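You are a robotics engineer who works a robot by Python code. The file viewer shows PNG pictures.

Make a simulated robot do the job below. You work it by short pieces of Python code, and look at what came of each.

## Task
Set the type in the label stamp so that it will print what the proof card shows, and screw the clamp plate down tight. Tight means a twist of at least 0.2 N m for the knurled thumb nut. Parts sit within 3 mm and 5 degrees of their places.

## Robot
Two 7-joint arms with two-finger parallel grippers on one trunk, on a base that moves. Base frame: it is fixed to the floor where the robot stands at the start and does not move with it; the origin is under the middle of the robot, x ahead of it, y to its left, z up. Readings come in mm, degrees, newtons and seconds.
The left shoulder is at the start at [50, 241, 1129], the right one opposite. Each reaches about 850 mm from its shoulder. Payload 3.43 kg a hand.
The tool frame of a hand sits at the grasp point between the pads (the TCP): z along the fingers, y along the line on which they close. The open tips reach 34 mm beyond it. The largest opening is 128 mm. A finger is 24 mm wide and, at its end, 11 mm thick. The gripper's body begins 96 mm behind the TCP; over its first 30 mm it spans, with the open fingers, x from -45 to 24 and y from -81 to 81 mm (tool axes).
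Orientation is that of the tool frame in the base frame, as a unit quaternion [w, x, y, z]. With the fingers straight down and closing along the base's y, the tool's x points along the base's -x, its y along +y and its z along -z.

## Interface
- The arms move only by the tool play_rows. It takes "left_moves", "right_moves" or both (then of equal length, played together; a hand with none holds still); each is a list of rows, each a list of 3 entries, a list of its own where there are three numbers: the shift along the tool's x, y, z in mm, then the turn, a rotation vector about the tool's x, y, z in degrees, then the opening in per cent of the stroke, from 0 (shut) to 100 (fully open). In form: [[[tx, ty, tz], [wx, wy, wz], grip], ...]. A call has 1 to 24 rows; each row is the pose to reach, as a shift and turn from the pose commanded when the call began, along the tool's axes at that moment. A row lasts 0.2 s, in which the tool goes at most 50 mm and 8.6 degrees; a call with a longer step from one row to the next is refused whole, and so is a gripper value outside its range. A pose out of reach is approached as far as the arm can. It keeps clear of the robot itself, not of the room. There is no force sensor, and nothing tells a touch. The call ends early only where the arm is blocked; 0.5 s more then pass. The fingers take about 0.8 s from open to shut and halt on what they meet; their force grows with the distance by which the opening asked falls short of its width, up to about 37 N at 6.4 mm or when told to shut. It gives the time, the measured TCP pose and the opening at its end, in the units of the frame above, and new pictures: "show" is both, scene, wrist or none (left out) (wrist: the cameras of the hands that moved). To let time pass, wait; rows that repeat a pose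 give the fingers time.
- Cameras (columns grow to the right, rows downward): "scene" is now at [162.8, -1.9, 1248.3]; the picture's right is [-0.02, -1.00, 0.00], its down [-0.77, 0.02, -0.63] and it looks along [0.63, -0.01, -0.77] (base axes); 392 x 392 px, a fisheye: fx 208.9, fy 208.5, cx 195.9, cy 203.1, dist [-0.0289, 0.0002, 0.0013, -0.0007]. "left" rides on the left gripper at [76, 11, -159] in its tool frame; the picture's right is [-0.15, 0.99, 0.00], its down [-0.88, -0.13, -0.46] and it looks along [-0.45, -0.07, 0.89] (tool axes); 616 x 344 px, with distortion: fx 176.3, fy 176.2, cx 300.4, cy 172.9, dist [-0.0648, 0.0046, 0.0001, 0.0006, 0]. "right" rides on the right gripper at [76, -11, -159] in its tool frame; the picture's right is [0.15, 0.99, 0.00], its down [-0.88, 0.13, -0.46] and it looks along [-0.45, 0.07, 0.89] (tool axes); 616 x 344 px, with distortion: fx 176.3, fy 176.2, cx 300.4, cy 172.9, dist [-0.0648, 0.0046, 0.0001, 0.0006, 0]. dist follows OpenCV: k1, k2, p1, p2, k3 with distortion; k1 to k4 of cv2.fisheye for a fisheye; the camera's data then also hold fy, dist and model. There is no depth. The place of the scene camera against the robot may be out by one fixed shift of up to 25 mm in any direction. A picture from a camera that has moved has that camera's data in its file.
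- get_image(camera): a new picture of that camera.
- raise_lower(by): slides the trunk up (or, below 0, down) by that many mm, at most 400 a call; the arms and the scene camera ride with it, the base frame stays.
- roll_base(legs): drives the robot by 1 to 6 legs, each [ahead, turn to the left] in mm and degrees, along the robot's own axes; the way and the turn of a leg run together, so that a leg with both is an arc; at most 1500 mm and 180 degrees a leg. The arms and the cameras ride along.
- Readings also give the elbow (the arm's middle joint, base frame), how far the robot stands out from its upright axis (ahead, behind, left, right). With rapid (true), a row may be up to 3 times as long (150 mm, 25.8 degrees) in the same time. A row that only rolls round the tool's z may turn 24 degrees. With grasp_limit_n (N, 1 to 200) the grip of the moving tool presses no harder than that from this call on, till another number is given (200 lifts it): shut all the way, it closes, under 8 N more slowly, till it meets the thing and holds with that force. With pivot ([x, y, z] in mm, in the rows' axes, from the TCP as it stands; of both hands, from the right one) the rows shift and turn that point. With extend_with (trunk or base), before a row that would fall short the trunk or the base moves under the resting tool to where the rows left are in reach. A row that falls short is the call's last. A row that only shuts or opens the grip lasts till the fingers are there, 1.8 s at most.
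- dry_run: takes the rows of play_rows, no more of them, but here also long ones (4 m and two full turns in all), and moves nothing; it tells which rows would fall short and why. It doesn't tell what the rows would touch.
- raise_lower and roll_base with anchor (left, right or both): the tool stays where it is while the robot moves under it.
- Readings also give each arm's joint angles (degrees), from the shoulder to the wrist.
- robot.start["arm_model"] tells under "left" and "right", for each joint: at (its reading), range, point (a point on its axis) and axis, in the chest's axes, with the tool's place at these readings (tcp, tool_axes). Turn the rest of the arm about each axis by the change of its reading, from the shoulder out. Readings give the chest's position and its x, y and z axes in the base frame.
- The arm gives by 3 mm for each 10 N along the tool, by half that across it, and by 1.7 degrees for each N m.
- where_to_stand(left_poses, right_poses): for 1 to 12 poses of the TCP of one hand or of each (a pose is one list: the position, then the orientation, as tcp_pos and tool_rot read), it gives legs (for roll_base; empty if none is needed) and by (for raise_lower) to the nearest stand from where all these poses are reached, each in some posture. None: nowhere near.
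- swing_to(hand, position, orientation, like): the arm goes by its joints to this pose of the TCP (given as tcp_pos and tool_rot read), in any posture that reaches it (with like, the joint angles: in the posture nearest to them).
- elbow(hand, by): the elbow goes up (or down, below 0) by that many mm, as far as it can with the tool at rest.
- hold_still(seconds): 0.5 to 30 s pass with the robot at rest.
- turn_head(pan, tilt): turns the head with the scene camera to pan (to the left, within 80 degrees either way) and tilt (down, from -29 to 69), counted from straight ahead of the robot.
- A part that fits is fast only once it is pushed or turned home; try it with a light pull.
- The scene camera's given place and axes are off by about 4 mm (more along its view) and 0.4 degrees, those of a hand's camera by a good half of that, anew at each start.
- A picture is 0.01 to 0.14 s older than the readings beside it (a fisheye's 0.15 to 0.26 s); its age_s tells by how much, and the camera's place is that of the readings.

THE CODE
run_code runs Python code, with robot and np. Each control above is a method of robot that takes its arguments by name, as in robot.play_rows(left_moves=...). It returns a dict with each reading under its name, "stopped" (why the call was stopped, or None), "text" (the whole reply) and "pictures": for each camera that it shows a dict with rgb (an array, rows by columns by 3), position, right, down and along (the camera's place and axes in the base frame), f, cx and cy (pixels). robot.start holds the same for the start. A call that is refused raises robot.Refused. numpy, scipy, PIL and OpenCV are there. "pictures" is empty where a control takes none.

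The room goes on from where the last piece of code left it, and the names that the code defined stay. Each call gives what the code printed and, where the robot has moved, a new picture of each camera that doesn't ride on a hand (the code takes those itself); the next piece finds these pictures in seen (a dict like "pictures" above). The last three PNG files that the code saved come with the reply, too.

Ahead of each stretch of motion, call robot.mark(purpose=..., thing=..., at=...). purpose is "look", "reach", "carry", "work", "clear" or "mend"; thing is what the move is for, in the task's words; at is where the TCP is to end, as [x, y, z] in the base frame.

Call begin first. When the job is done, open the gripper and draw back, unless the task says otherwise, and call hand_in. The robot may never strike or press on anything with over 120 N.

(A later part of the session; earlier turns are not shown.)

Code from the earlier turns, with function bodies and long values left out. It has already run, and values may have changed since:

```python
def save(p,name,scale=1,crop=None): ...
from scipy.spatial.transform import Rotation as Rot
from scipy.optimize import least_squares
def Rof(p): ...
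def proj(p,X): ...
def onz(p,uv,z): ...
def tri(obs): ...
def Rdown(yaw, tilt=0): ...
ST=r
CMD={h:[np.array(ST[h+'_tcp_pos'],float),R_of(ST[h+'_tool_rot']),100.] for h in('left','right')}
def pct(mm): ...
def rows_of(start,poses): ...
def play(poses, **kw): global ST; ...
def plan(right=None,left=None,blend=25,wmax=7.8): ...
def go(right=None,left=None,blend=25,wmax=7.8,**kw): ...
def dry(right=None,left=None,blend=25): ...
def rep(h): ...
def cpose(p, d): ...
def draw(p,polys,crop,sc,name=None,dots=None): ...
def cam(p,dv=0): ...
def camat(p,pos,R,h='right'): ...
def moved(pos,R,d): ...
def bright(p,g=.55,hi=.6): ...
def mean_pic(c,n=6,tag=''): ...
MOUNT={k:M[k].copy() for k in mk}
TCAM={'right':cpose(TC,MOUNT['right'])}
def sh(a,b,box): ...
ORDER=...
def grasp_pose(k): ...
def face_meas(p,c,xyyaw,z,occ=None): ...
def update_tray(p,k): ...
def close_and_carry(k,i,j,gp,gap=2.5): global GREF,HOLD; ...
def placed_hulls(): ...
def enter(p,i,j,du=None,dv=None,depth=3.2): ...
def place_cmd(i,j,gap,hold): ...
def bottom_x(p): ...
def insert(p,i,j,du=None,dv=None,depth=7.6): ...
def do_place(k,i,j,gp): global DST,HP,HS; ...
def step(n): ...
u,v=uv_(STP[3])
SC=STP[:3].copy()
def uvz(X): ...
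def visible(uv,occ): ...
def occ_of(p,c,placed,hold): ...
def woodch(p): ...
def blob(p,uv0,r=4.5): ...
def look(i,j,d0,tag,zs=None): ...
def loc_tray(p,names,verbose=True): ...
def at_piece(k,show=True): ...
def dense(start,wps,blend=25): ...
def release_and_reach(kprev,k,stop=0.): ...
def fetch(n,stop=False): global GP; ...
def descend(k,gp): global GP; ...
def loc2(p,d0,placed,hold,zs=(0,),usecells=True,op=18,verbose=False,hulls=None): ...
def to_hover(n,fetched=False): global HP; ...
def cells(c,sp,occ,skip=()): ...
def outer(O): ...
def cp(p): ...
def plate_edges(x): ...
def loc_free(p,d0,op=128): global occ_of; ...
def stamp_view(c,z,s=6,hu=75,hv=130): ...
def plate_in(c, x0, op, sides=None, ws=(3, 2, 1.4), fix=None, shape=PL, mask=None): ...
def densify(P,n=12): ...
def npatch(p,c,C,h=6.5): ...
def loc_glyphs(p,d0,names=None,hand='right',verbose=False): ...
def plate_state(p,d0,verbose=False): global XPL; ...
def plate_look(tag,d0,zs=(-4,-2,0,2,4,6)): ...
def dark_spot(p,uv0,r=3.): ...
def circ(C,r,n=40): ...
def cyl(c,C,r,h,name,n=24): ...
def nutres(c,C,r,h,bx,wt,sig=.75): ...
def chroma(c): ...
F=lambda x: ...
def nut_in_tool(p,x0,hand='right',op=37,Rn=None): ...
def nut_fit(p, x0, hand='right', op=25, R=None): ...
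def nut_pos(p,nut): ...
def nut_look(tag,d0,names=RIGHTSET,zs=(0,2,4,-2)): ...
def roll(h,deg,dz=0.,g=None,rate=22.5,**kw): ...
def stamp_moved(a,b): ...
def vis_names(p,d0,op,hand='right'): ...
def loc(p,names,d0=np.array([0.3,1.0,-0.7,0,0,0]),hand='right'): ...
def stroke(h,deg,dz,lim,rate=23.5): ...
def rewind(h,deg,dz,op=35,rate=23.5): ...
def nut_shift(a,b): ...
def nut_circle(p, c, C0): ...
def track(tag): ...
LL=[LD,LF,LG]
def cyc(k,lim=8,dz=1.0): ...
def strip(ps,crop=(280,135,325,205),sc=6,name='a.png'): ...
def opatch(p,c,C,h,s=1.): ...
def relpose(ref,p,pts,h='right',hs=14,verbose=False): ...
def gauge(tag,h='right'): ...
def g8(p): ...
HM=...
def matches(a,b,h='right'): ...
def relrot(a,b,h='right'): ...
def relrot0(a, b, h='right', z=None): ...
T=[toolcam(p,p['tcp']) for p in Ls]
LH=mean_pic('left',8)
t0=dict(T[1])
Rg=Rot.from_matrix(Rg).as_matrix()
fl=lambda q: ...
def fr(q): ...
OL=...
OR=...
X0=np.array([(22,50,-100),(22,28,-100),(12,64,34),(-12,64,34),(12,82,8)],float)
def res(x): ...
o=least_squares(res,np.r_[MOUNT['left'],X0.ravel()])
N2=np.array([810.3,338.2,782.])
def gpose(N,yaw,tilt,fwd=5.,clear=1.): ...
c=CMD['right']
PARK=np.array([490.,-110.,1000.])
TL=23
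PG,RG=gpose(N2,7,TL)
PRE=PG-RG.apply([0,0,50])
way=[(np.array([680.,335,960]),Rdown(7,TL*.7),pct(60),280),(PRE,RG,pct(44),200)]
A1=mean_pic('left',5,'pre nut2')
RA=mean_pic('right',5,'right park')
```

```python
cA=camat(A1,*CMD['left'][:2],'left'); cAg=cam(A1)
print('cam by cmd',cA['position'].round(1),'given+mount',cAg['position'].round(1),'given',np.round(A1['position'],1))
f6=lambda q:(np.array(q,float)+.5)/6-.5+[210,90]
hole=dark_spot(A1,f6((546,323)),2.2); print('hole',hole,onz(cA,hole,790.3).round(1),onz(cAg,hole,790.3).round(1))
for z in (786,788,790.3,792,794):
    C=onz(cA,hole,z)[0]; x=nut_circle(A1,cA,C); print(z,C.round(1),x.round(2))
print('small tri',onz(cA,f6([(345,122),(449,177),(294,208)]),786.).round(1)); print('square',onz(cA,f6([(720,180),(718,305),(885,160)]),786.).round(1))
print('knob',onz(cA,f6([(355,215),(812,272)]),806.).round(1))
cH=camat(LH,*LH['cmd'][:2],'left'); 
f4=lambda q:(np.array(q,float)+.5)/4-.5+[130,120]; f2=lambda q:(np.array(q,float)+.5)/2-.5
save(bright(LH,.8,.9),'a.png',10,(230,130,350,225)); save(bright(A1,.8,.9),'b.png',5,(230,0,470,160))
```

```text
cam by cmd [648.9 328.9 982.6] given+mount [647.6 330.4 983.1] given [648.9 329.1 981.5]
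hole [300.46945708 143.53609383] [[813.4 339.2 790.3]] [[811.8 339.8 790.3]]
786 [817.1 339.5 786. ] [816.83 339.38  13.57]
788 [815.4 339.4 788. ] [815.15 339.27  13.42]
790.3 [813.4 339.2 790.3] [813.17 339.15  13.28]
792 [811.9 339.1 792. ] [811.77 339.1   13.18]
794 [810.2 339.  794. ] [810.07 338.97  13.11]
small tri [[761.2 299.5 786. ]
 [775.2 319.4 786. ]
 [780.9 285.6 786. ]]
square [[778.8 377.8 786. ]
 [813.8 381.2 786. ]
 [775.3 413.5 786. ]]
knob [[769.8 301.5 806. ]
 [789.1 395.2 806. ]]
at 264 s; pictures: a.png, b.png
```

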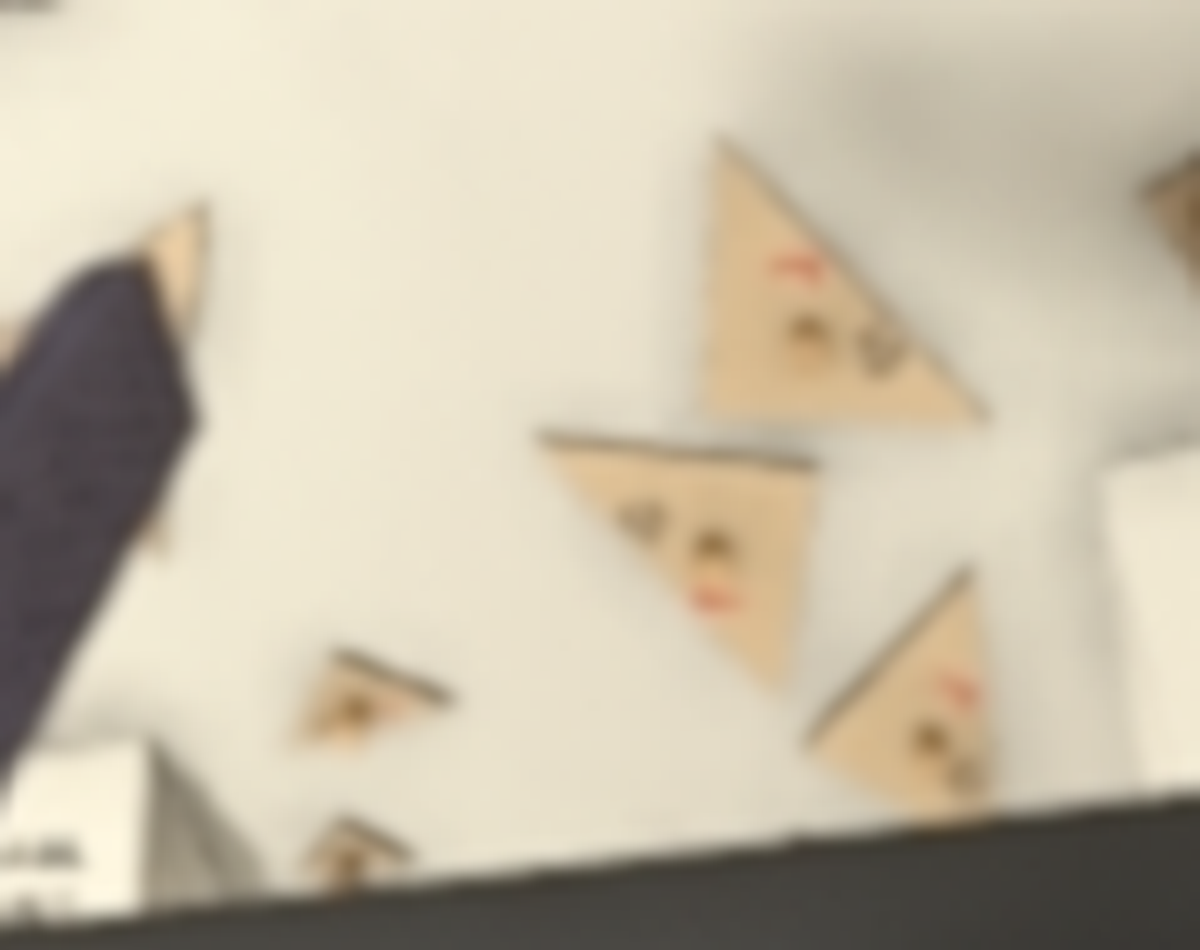

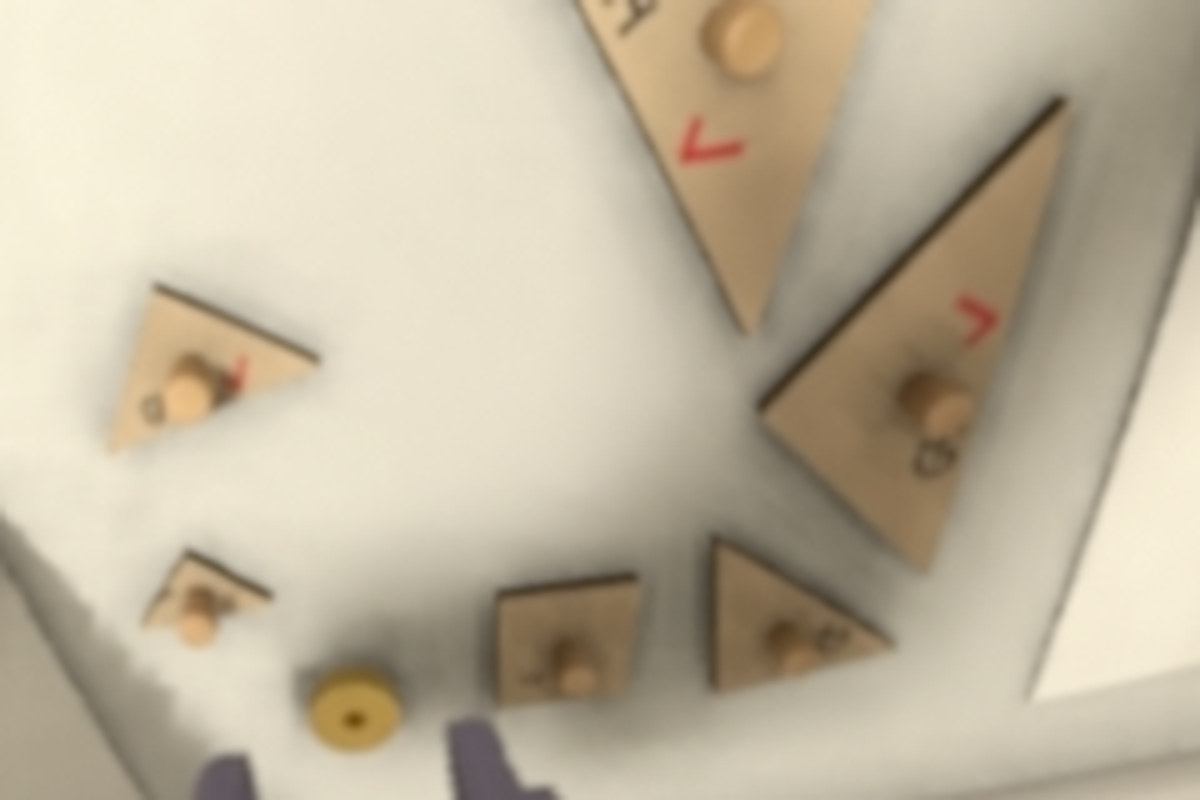

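```python
N2=np.array([813.0,339.2,782.])
def gpose(N,yaw,tilt,fwd=5.,clear=.3):
    R=Rdown(yaw,tilt); f=np.array([np.cos(np.radians(yaw)),np.sin(np.radians(yaw)),0]); corner=N+[0,0,clear]-f*fwd
    return corner-R.apply([12,0,34]),R
PG,RG=gpose(N2,7,TL); print(PG)
robot.mark(purpose='reach',thing='thumb nut',at=PG.round(1).tolist())
way=[(PG-RG.apply([0,0,14]),RG,pct(39),110),(PG,RG,pct(39),45)]
print(dry(left=way)); go(left=way); rep('left')
A2=mean_pic('left',5,'at nut2'); cA2=camat(A2,*CMD['left'][:2],'left')
hole=dark_spot(A2,proj(cA2,[N2+[0,0,8.3]])[0],2.6); print(hole,onz(cA2,hole,790.3).round(1),onz(cam(A2),hole,790.3).round(1)); print(nut_circle(A2,cA2,onz(cA2,hole,790.3)[0]).round(2))
draw(dict(cA2,rgb=bright(A2,.8,.9)['rgb']),[circ(N2+[0,0,8.3],13),circ(N2,13)],(255,115,350,190),12,'a.png')
RB=mean_pic('right',5); ps=mean_pic('scene',5); save(bright(ps,.8,.9),'b.png',10,(85,110,175,190))
```

```text
[805.81515679 338.31781218 818.28593856]
(3, 'every row is in reach')
left t 265.0 pos [805.8 336.5 818.7] err [-0.  -1.8  0.4] yaw 6.9 roterr [-0.01  0.11 -0.09] open 39.2 q [79.0, 10.9, -87.7, 27.9, -101.7, 58.6, -163.3] chest [116.7, 10.4, 1144.4]
[299.44861027 155.5999645 ] [[814.8 338.9 790.3]] [[813.  339.8 790.3]]
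[814.74 338.85  12.98]
at 265 s; pictures: scene, a.png, b.png
```

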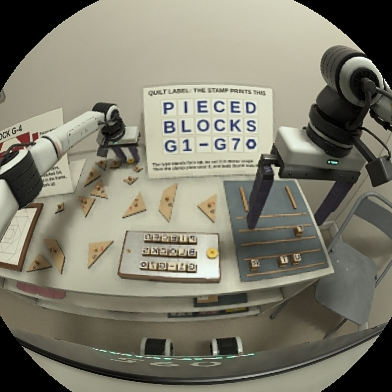

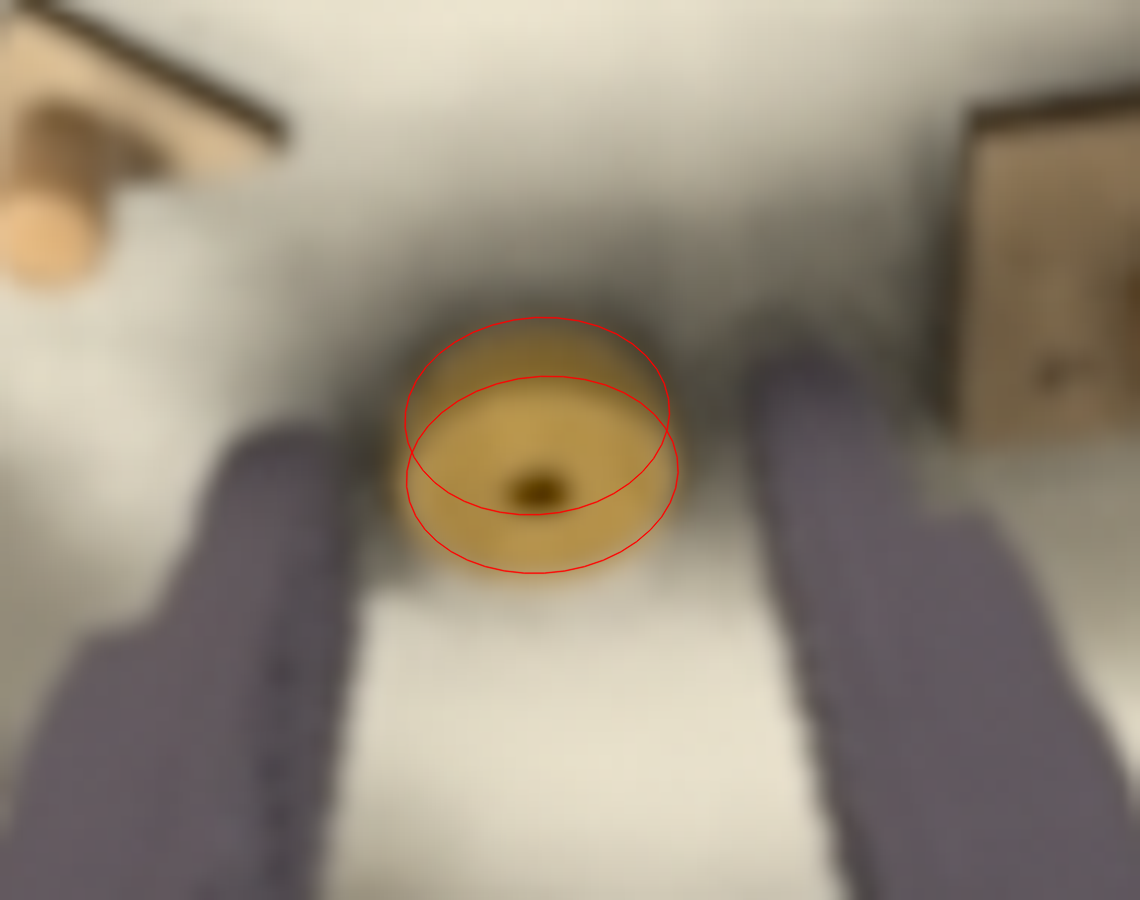

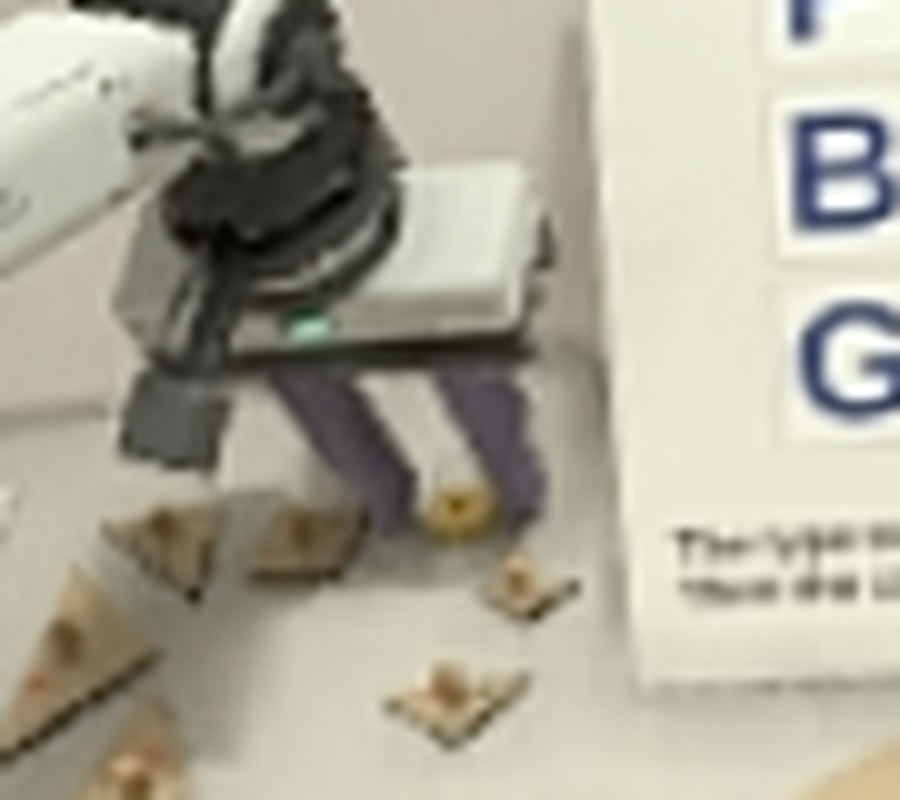

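```python
PG2=PG+np.array([2.0,.2,-.3])
play({'left':[(PG2,RG,pct(39)),(PG2,RG,pct(19))]}); rep('left')
A3=mean_pic('left',5,'gripped nut2'); cA3=camat(A3,*CMD['left'][:2],'left')
hole=dark_spot(A3,proj(cA3,[N2+[1.8,0,8.3]])[0],2.6); print(hole,onz(cA3,hole,790.3).round(1),onz(cam(A3),hole,790.3).round(1)); print(nut_circle(A3,cA3,onz(cA3,hole,790.3)[0]).round(2))
print(relrot0(dict(A2),dict(A3),'left') if 'left' in HM else '')
Ch=onz(cA3,hole,790.3)[0]
draw(dict(cA3,rgb=bright(A3,.8,.9)['rgb']),[circ(Ch,13),circ(Ch-[0,0,8.3],13)],(255,115,350,190),12,'a.png')
```

```text
left t 266.3 pos [807.1 338.5 818.7] err [-0.7 -0.   0.7] yaw 7.0 roterr [0.08 0.11 0.04] open 23.3 q [79.0, 9.6, -87.3, 25.3, -101.3, 58.3, -164.9] chest [116.6, 10.4, 1144.4]
[299.59314788 153.44811218] [[813.1 339.3 790.3]] [[811.9 339.7 790.3]]
[813.14 339.34  12.74]
at 266 s; pictures: scene, a.png
```

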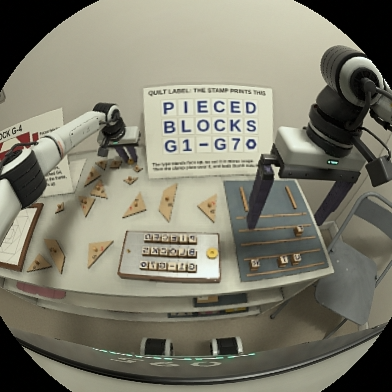

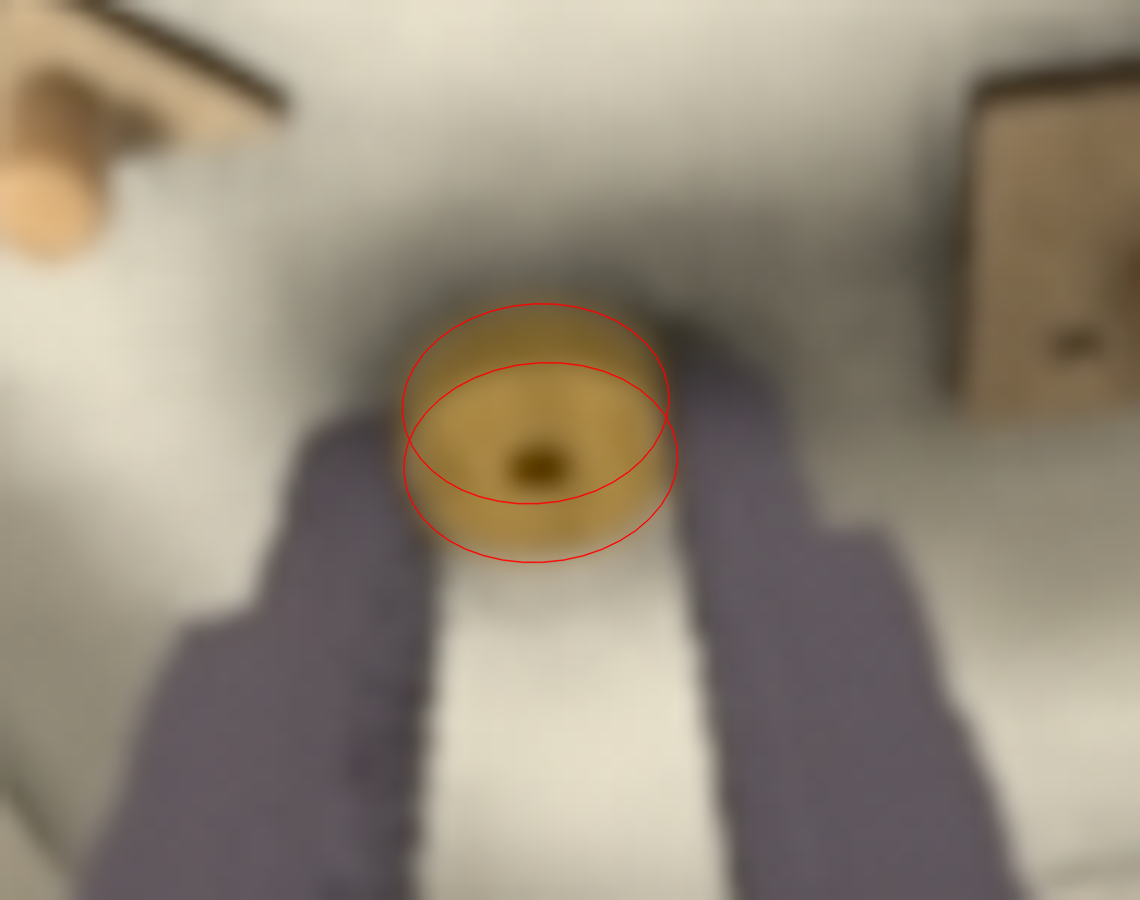

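```python
cA3=camat(A3,PG2+[0,0,.5],RG,'left'); xx=nut_circle(A3,cA3,onz(cA3,hole,790.3)[0]); NUT2=RG.inv().apply(np.r_[xx[:2],790.3]-PG2-[0,0,.5]); print(NUT2.round(2))
RN2=RG.inv()   # nut axes in the tool frame
SL=np.r_[(SC+100*v)[:2],806.6]; RT=Rdown(-82.3,TL)
def tcp_for(under,R=RT,off=(0,0)): return SL+u*off[0]+v*off[1]+[0,0,under+8.3]-R.apply(NUT2)
HOV=tcp_for(30); print(HOV.round(1))
robot.mark(purpose='carry',thing='thumb nut',at=tcp_for(9.5).round(1).tolist())
g=CMD['left'][2]
way=[(PG2+[-8,-1,45],RG,g,110),(np.array([640,290,905.]),Rdown(-35,TL),g,260),(HOV+[8,3,25],RT,g,220),(HOV,RT,g,80)]
print(dry(left=way))
```

```text
[ 5.62  0.13 28.24]
[458.4 219.3 873.1]
(15, 'left hand would fall short: row 7, 8, 9, 10, 11, 12, 13, 14, 15 (row 7: joint 7 at its end (1 is at the shoulder); short by 16.0 mm and 4.0 degrees; another posture of the arm reaches the last pose; with extend_with the robot looks for a place from which the rows are in reach)')
at 266 s; pictures: scene
```

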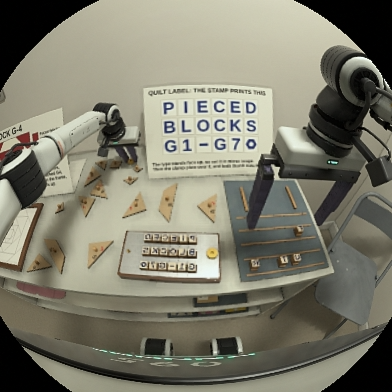

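```python
print([ (k,ST[k]) for k in ST if 'allow' in k])
way=[(PG2+[-8,-1,45],RG,g,110),(np.array([710,322,900.]),Rdown(50,14),g,260),(np.array([625,292,915.]),Rdown(125,3),g,260),(np.array([540,258,915.]),Rdown(200,6),g,260),(HOV+[10,4,25],Rdown(268,20),g,220),(HOV,RT,g,80)]
print(dry(left=way))
```

```text
[("left joints allow a turn about the tool's z of", [10.0, -340.0])]
(38, 'left hand would fall short: row 17, 18, 19, 20, 21, 22, 23, 24 (row 17: joint 7 at its end (1 is at the shoulder); short by 6.0 mm and 112.0 degrees; another posture of the arm reaches the last pose; with extend_with the robot looks for a place from which the rows are in reach)')
at 266 s; pictures: scene
```

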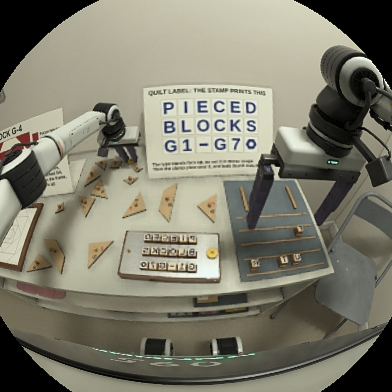

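```python
ps=plan(None,way); rw=rows_of(CMD['left'],ps['left'][::2]); 
for r_ in rw: print(np.round(r_[0],0),np.round(r_[1],1))
```

```text
[ -3.  -0. -12.] [0. 0. 0.]
[  3.  -1. -58.] [-2.7  1.7 -8. ]
[ 28.  -2. -83.] [ -7.5   4.7 -22.5]
[  53.   -4. -107.] [-12.4   7.8 -36.9]
[  71.   -8. -121.] [-15.7   9.3 -52. ]
[  86.  -11. -131.] [-18.6  10.2 -67.6]
[ 101.  -15. -141.] [-21.2  11.  -82.9]
[ 117.  -19. -151.] [-23.8  11.7 -98.2]
[ 133.  -24. -160.] [ -26.3   12.3 -113.5]
[ 149.  -28. -169.] [ -30.5   10.3 -128.7]
[ 166.  -33. -176.] [ -34.8    7.7 -143.4]
[ 183.  -38. -183.] [ -39.3    4.5 -158.4]
[ 200.  -43. -190.] [ -43.9    0.9 -173. ]
[ 217.  -48. -196.] [ 41.8   2.8 160.7]
[ 234.  -53. -200.] [ 41.3   2.7 145. ]
[ 251.  -59. -203.] [ 40.3   2.6 129.2]
[ 268.  -65. -207.] [ 38.8   2.4 113.6]
[ 285.  -71. -209.] [37.   2.3 98. ]
[ 307.  -75. -196.] [35.2  0.4 84.2]
at 266 s; pictures: none, as the robot has not moved
```

```python
def unwrap(rw):
    last=np.zeros(3)
    for r_ in rw:
        w=np.array(r_[1]); n=np.linalg.norm(w)
        if n>1e-6:
            alt=w*(1-360/n)
            if np.linalg.norm(alt-last)<np.linalg.norm(w-last): w=alt
        r_[1]=w.tolist(); last=w
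    return rw
def dry(right=None,left=None,blend=25):
    ps=plan(right,left,blend); N=len(list(ps.values())[0]); idx=sorted(set(np.linspace(0,N-1,min(N,24)).round().astype(int)))
    return N,robot.dry_run(**{h+'_moves':unwrap(rows_of(CMD[h],[v_[i] for i in idx])) for h,v_ in ps.items()})['text']
n,t=dry(left=way); print(n,t)
if 'every row' in t:
    go(left=way); rep('left'); print([ (k,ST[k]) for k in ST if 'allow' in k])
    H1=mean_pic('left',6,'nut2 hover'); RH1=mean_pic('right',8,'nut2 hover r')
    save(bright(H1,.8,.9),'a.png',5,(200,80,420,230)); save(bright(RH1,.8,.9),'b.png',7,(340,95,500,200))
```

```text
38 every row is in reach
left t 274.7 pos [458.7 218.  873.4] err [ 0.3 -1.3  0.3] yaw -82.4 roterr [-0.23  0.04 -0.1 ] open 23.3 q [71.5, 59.3, -79.5, 122.5, -88.7, 70.4, 148.1] chest [116.6, 10.5, 1144.1]
[("left joints allow a turn about the tool's z of", [320.0, -20.0])]
at 275 s; pictures: scene, a.png, b.png
```

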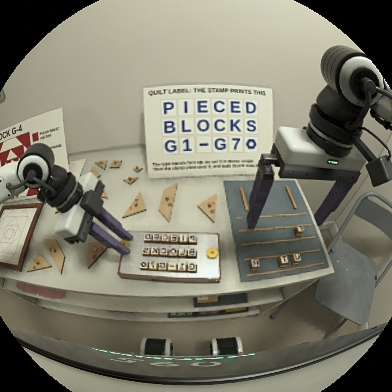

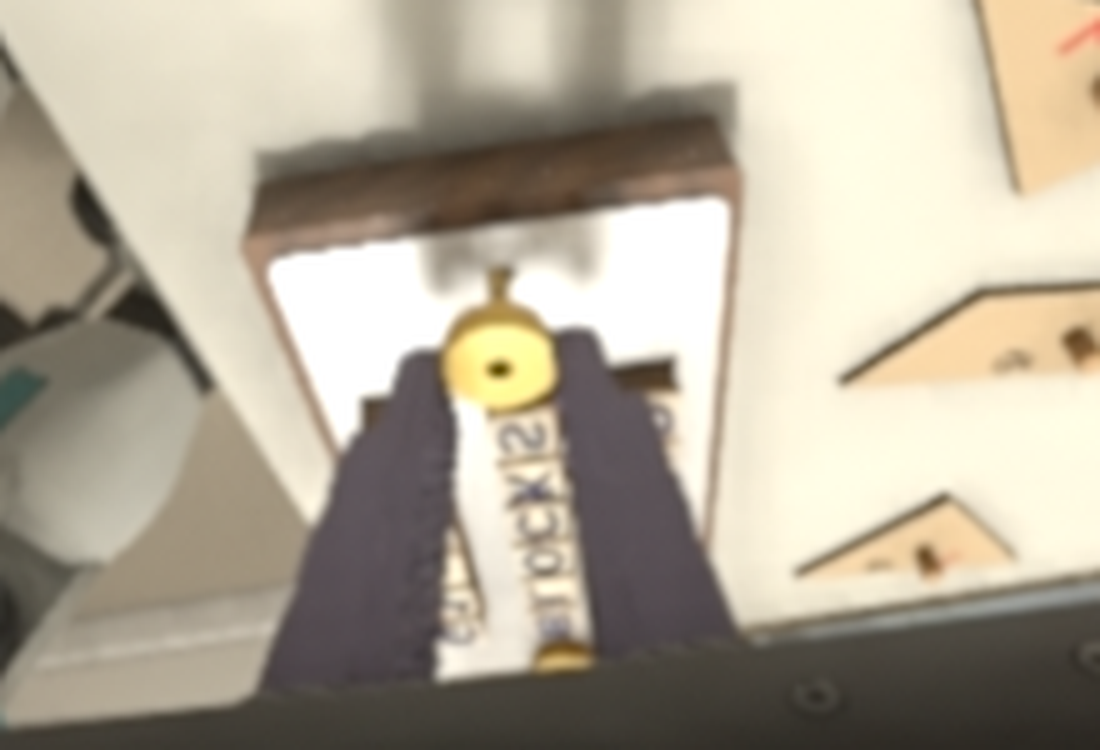

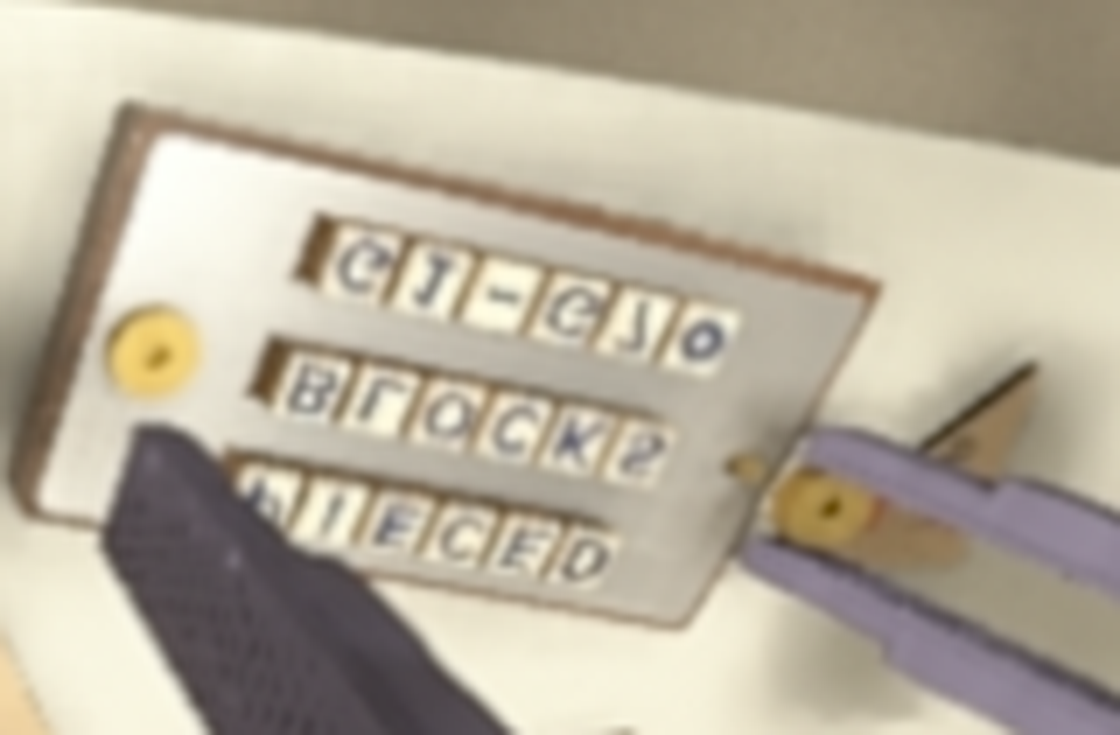

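```python
ALL=[o[0] for o in ORDER]
def loc6(p,names,hand,d0=np.zeros(6)):
    best=None
    for dd in ([0,0,0],[0,0,2],[0,0,-2],[0,2,0],[0,-2,0],[2,0,0],[-2,0,0]):
        try:
            r_=loc_glyphs(p,d0+np.r_[dd,0,0,0],names,hand)
            if best is None or (r_[1],-r_[2])>(best[1],-best[2]): best=r_
        except Exception as ex: pass
    p['d']=best[0]; p['hand']=hand; return best
def cq(p): return camat(p,*moved(*p['cmd'][:2],p['d']),p['hand'])
print('right',loc6(RH1,[k for k in ALL if k!='P'],'right'))
print('left',loc6(H1,['S','K','C2','O','L','G2'],'left')); loc_glyphs(H1,H1['d'],['S','K','C2','O','L','G2'],'left',True)
print('left park',loc6(LL[-1],[k for k in ALL if k not in('P','B','G2')],'left'))
cR=cq(RH1); cL=cq(H1); cLp=cq(LL[-1])
f5=lambda q:(np.array(q,float)+.5)/5-.5+[200,80]; f7=lambda q:(np.array(q,float)+.5)/7-.5+[340,95]
hl=dark_spot(H1,f5((499,370)),2.6); hr=dark_spot(RH1,f7((829,508)),1.8); X,e=tri([(cL,hl),(cR,hr)]); print('nut2 top',uvz(X).round(2),e)
pos,R=moved(*H1['cmd'][:2],H1['d']); print('by tool',uvz(pos+R.apply(NUT2)).round(2),'hole px in left now/at grasp',hl,hole)
h1r=dark_spot(RH1,f7((158,357)),2.); h1l=dark_spot(LL[-1],(123.6,118.1),1.6); X,e=tri([(cLp,h1l),(cR,h1r)]); print('nut1 top',uvz(X).round(2),e)
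def box(z,a,b): return np.array([np.r_[SC[:2],806.6]+u*i*a+v*j*b+[0,0,z] for i,j in((1,1),(1,-1),(-1,-1),(-1,1))])
P_=[box(0,62.5,120),box(-24.6,62.5,120),box(4,57.5,115),circ(SL+[0,0,4],3),circ(SL+[0,0,13],2.3)]
draw(dict(cL,rgb=H1['rgb']),P_,(240,95,360,175),12,'a.png'); draw(dict(cR,rgb=RH1['rgb']),P_,(415,125,485,190),16,'b.png')
```

```text
right (array([ 0.96239509,  1.54392117, -0.75213529, -0.12224627,  0.01798025,
        0.09229329]), 16, 0.07455886085335017)
left (array([-0.9897441 ,  0.40022345,  0.02627224, -0.10128077,  0.04887229,
        0.12095969]), 2, 0.015008803379697658)
[('S', 0.8), ('O', 0.76)] [[-0.02, -0.0], [0.03, 0.0]]
left park (array([-1.8168988 ,  0.64004627,  1.63396926, -0.09686114,  0.07873124,
        0.54566412]), 10, 0.07309412821313727)
nut2 top [[ -1.22 101.72  39.45]] [array([-0.1, -0. ]), array([-0.,  0.])]
by tool [[ -0.95 100.48  38.36]] hole px in left now/at grasp [299.42342547 153.39348153] [299.59314788 153.44811218]
nut1 top [[  0.34 -99.37  14.99]] [array([0., 0.]), array([ 0., -0.])]
at 275 s; pictures: a.png, b.png
```

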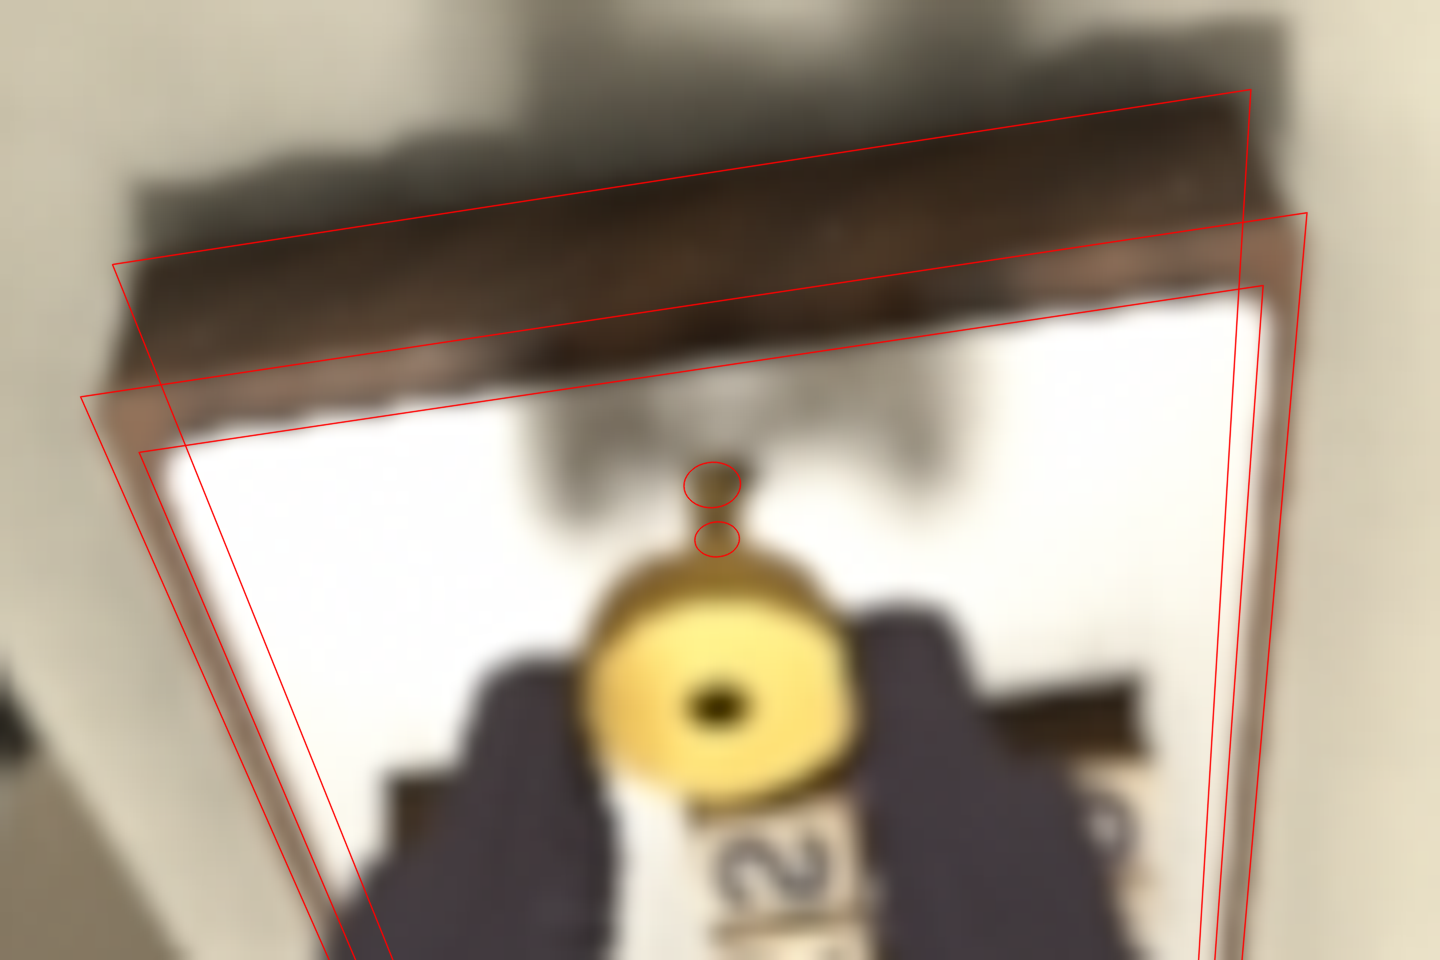

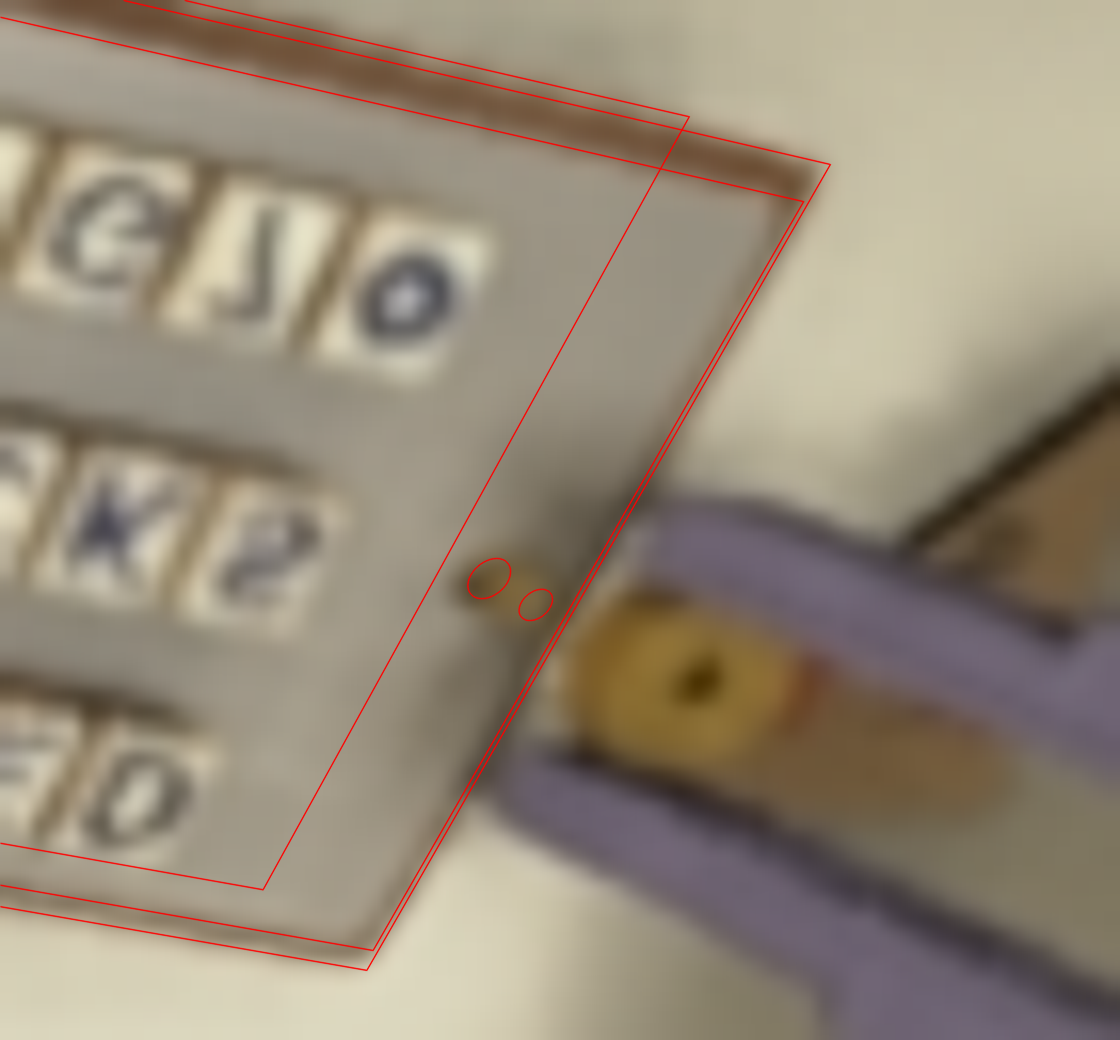

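```python
X,e=tri([(cL,hl),(cR,hr)]); pos,R=moved(*H1['cmd'][:2],H1['d']); NUT2T=R.inv().apply(X-pos); print('nut top in tool',NUT2T.round(2))
HOV2=HOV+u*1.45-v*1.8-[0,0,15.]
go(left=[(HOV2,RT,g,50)]); rep('left')
def look2(tag):
    H=mean_pic('left',6,tag); RH=mean_pic('right',8,tag+' r')
    print('right',loc6(RH,[k for k in ALL if k!='P'],'right',RH1['d'])); print('left',loc6(H,['S','K','C2','O','L','G2','D','1'],'left',H1['d']))
    cR=cq(RH); cL=cq(H); pos,R=moved(*H['cmd'][:2],H['d']); X0=pos+R.apply(NUT2T)
    hl=dark_spot(H,proj(cL,[X0])[0],2.6); hr=dark_spot(RH,proj(cR,[X0])[0],1.8); X,e=tri([(cL,hl),(cR,hr)]); print('nut2 top',uvz(X).round(2),e,'by tool',uvz(X0).round(2),'hole px',hl.round(2),hr.round(2))
    draw(dict(cL,rgb=H['rgb']),P_[:3],(240,105,360,185),10,'a.png'); draw(dict(cR,rgb=bright(RH,.8,.9)['rgb']),P_[:3],(415,125,485,190),12,'b.png'); return H,RH
H2,RH2=look2('nut2 low')
```

```text
nut top in tool [ 6.32 -0.14 26.75]
left t 275.6 pos [459.6 216.5 858.5] err [-0.5 -1.2  0.4] yaw -82.7 roterr [-0.22  0.15 -0.37] open 23.3 q [69.9, 58.5, -80.4, 121.6, -90.7, 69.0, 147.7] chest [116.6, 10.4, 1144.1]
right (array([ 1.09652324,  1.51942794, -0.7236531 , -0.1280294 ,  0.01697449,
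        0.12198032]), 16, 0.08334315567555217)
left (array([-0.59404312, -0.75034612, -0.73388587, -0.10008465,  0.04966219,
       -0.07041273]), 2, 0.0153821564276806)
nut2 top [[ 0.44 99.83 24.83]] [array([-0.2, -0. ]), array([-0.1,  0.1])] by tool [[ 0.45 98.72 23.69]] hole px [299.43 153.39] [451.87 164.68]
at 276 s; pictures: scene, a.png, b.png
```

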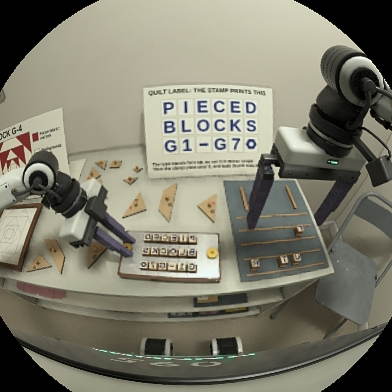

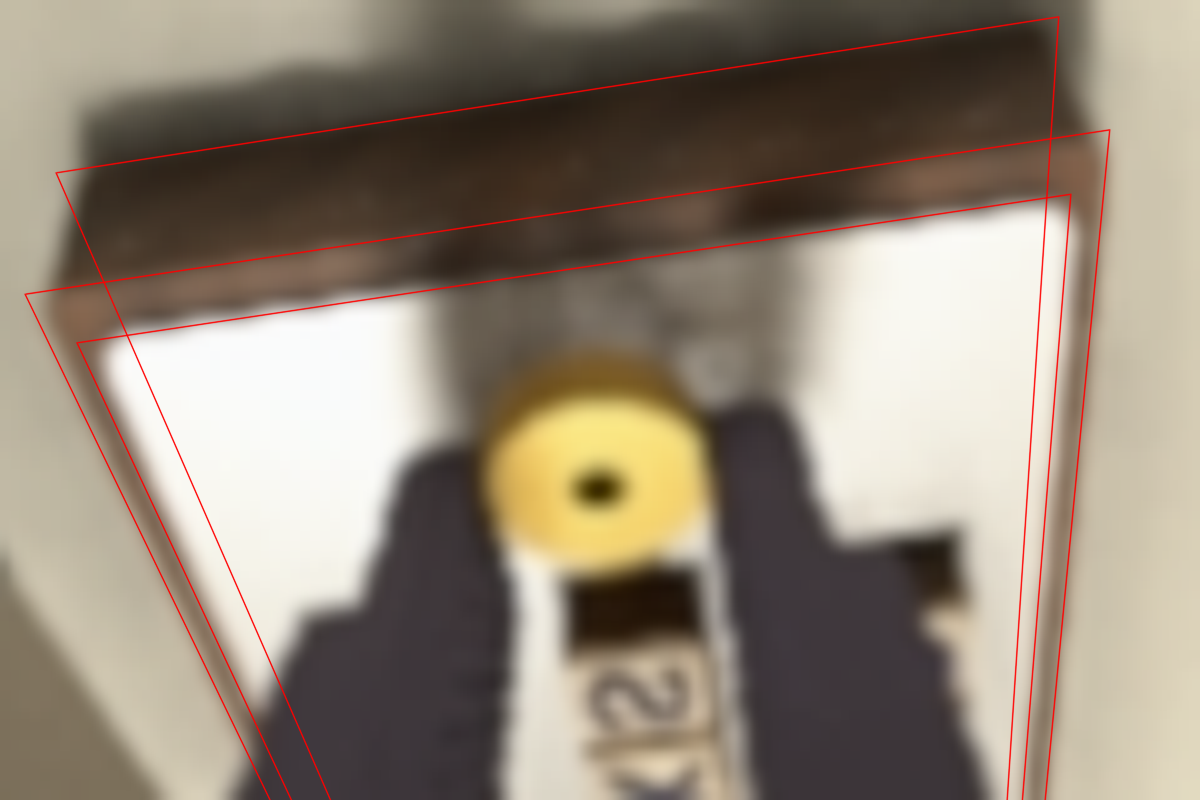

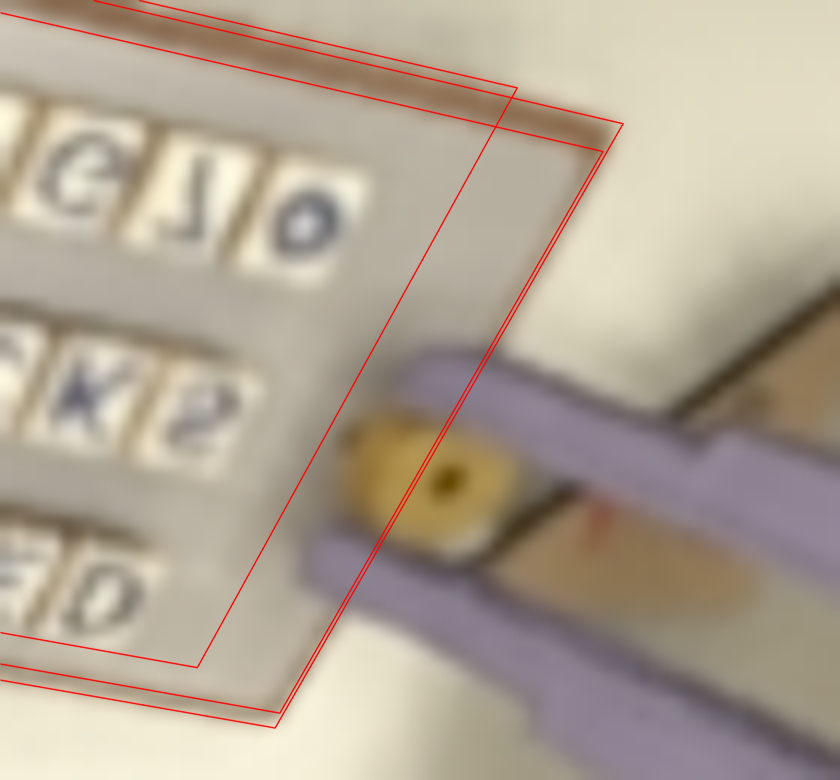

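```python
go(left=[(HOV2-[0,0,4.8]-u*.1,RT,g,14)]); rep('left')
H3,RH3=look2('nut2 on')
```

```text
left t 276.1 pos [461.  217.1 853.5] err [ 1.  -0.6  0.2] yaw -82.6 roterr [-0.21 -0.01 -0.34] open 23.3 q [69.3, 58.4, -80.7, 121.2, -91.3, 68.5, 147.4] chest [116.7, 10.6, 1144.1]
right (array([ 1.50212345,  1.27926385, -0.60789726, -0.12179526,  0.01152926,
        0.38893918]), 15, 0.08781585128739894)
left (array([-0.89221476, -1.13419472, -1.72840914, -0.09434889,  0.05079102,
        0.25573031]), 3, 0.07880896374228336)
nut2 top [[5.0000e-02 1.0001e+02 1.9340e+01]] [array([-0.2, -0. ]), array([-0.1,  0.1])] by tool [[3.000e-02 9.838e+01 1.790e+01]] hole px [299.43 153.25] [449.92 163.92]
at 276 s; pictures: scene, a.png, b.png
```

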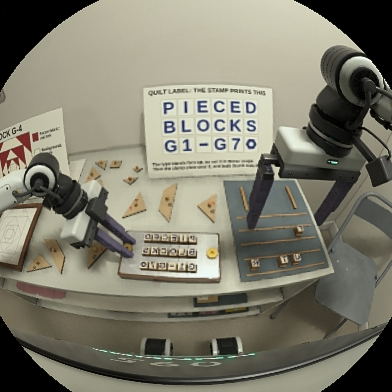

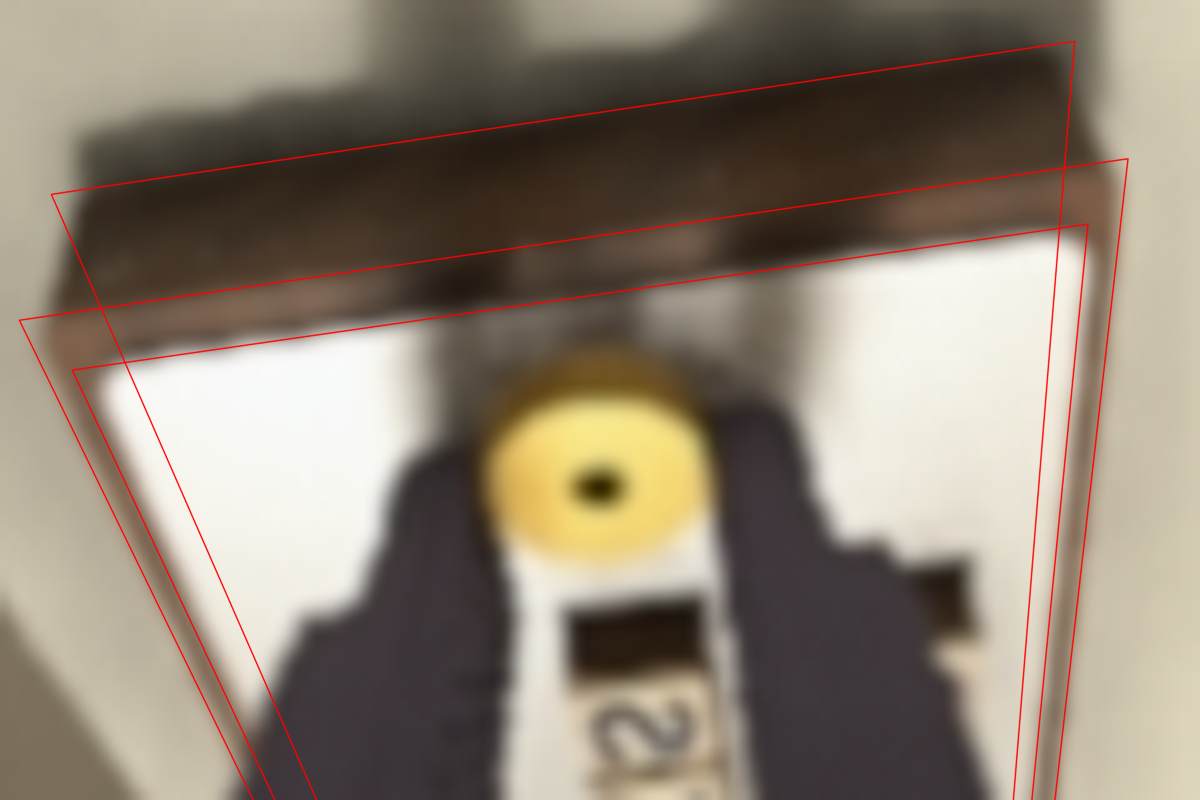

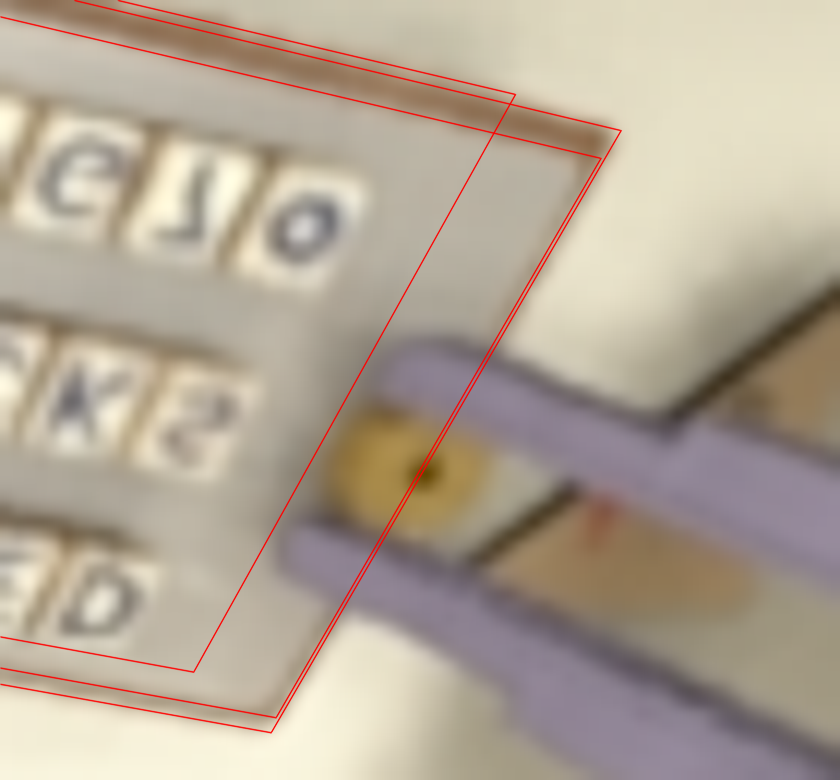

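```python
c=CMD['left']; Pd=c[0]-[0,0,1.2]
play({'left':[(Pd,RT,g),(Pd,RT,g),(Pd,RT,pct(36))]}); rep('left')
H4,RH4=look2('nut2 released')
```

```text
left t 277.2 pos [460.6 216.  852.9] err [ 0.6 -1.7  0.8] yaw -82.0 roterr [-0.22 -0.05  0.25] open 36.5 q [69.1, 58.5, -80.8, 121.3, -91.6, 68.2, 147.9] chest [116.6, 10.4, 1144.1]
right (array([ 1.38615398,  1.5191694 , -1.40461995, -0.08369239,  0.01496247,
        0.33192596]), 15, 0.08207439087052631)
left (array([-0.9297605 ,  0.52129814, -0.35570733, -0.10164596,  0.05679647,
        0.56912558]), 3, 0.11931470020029802)
nut2 top [[  0.15 100.22  19.06]] [array([-0.2, -0. ]), array([-0.1,  0.1])] by tool [[  0.23 100.03  18.07]] hole px [299.52 153.9 ] [450.02 163.88]
at 277 s; pictures: scene, a.png, b.png
```

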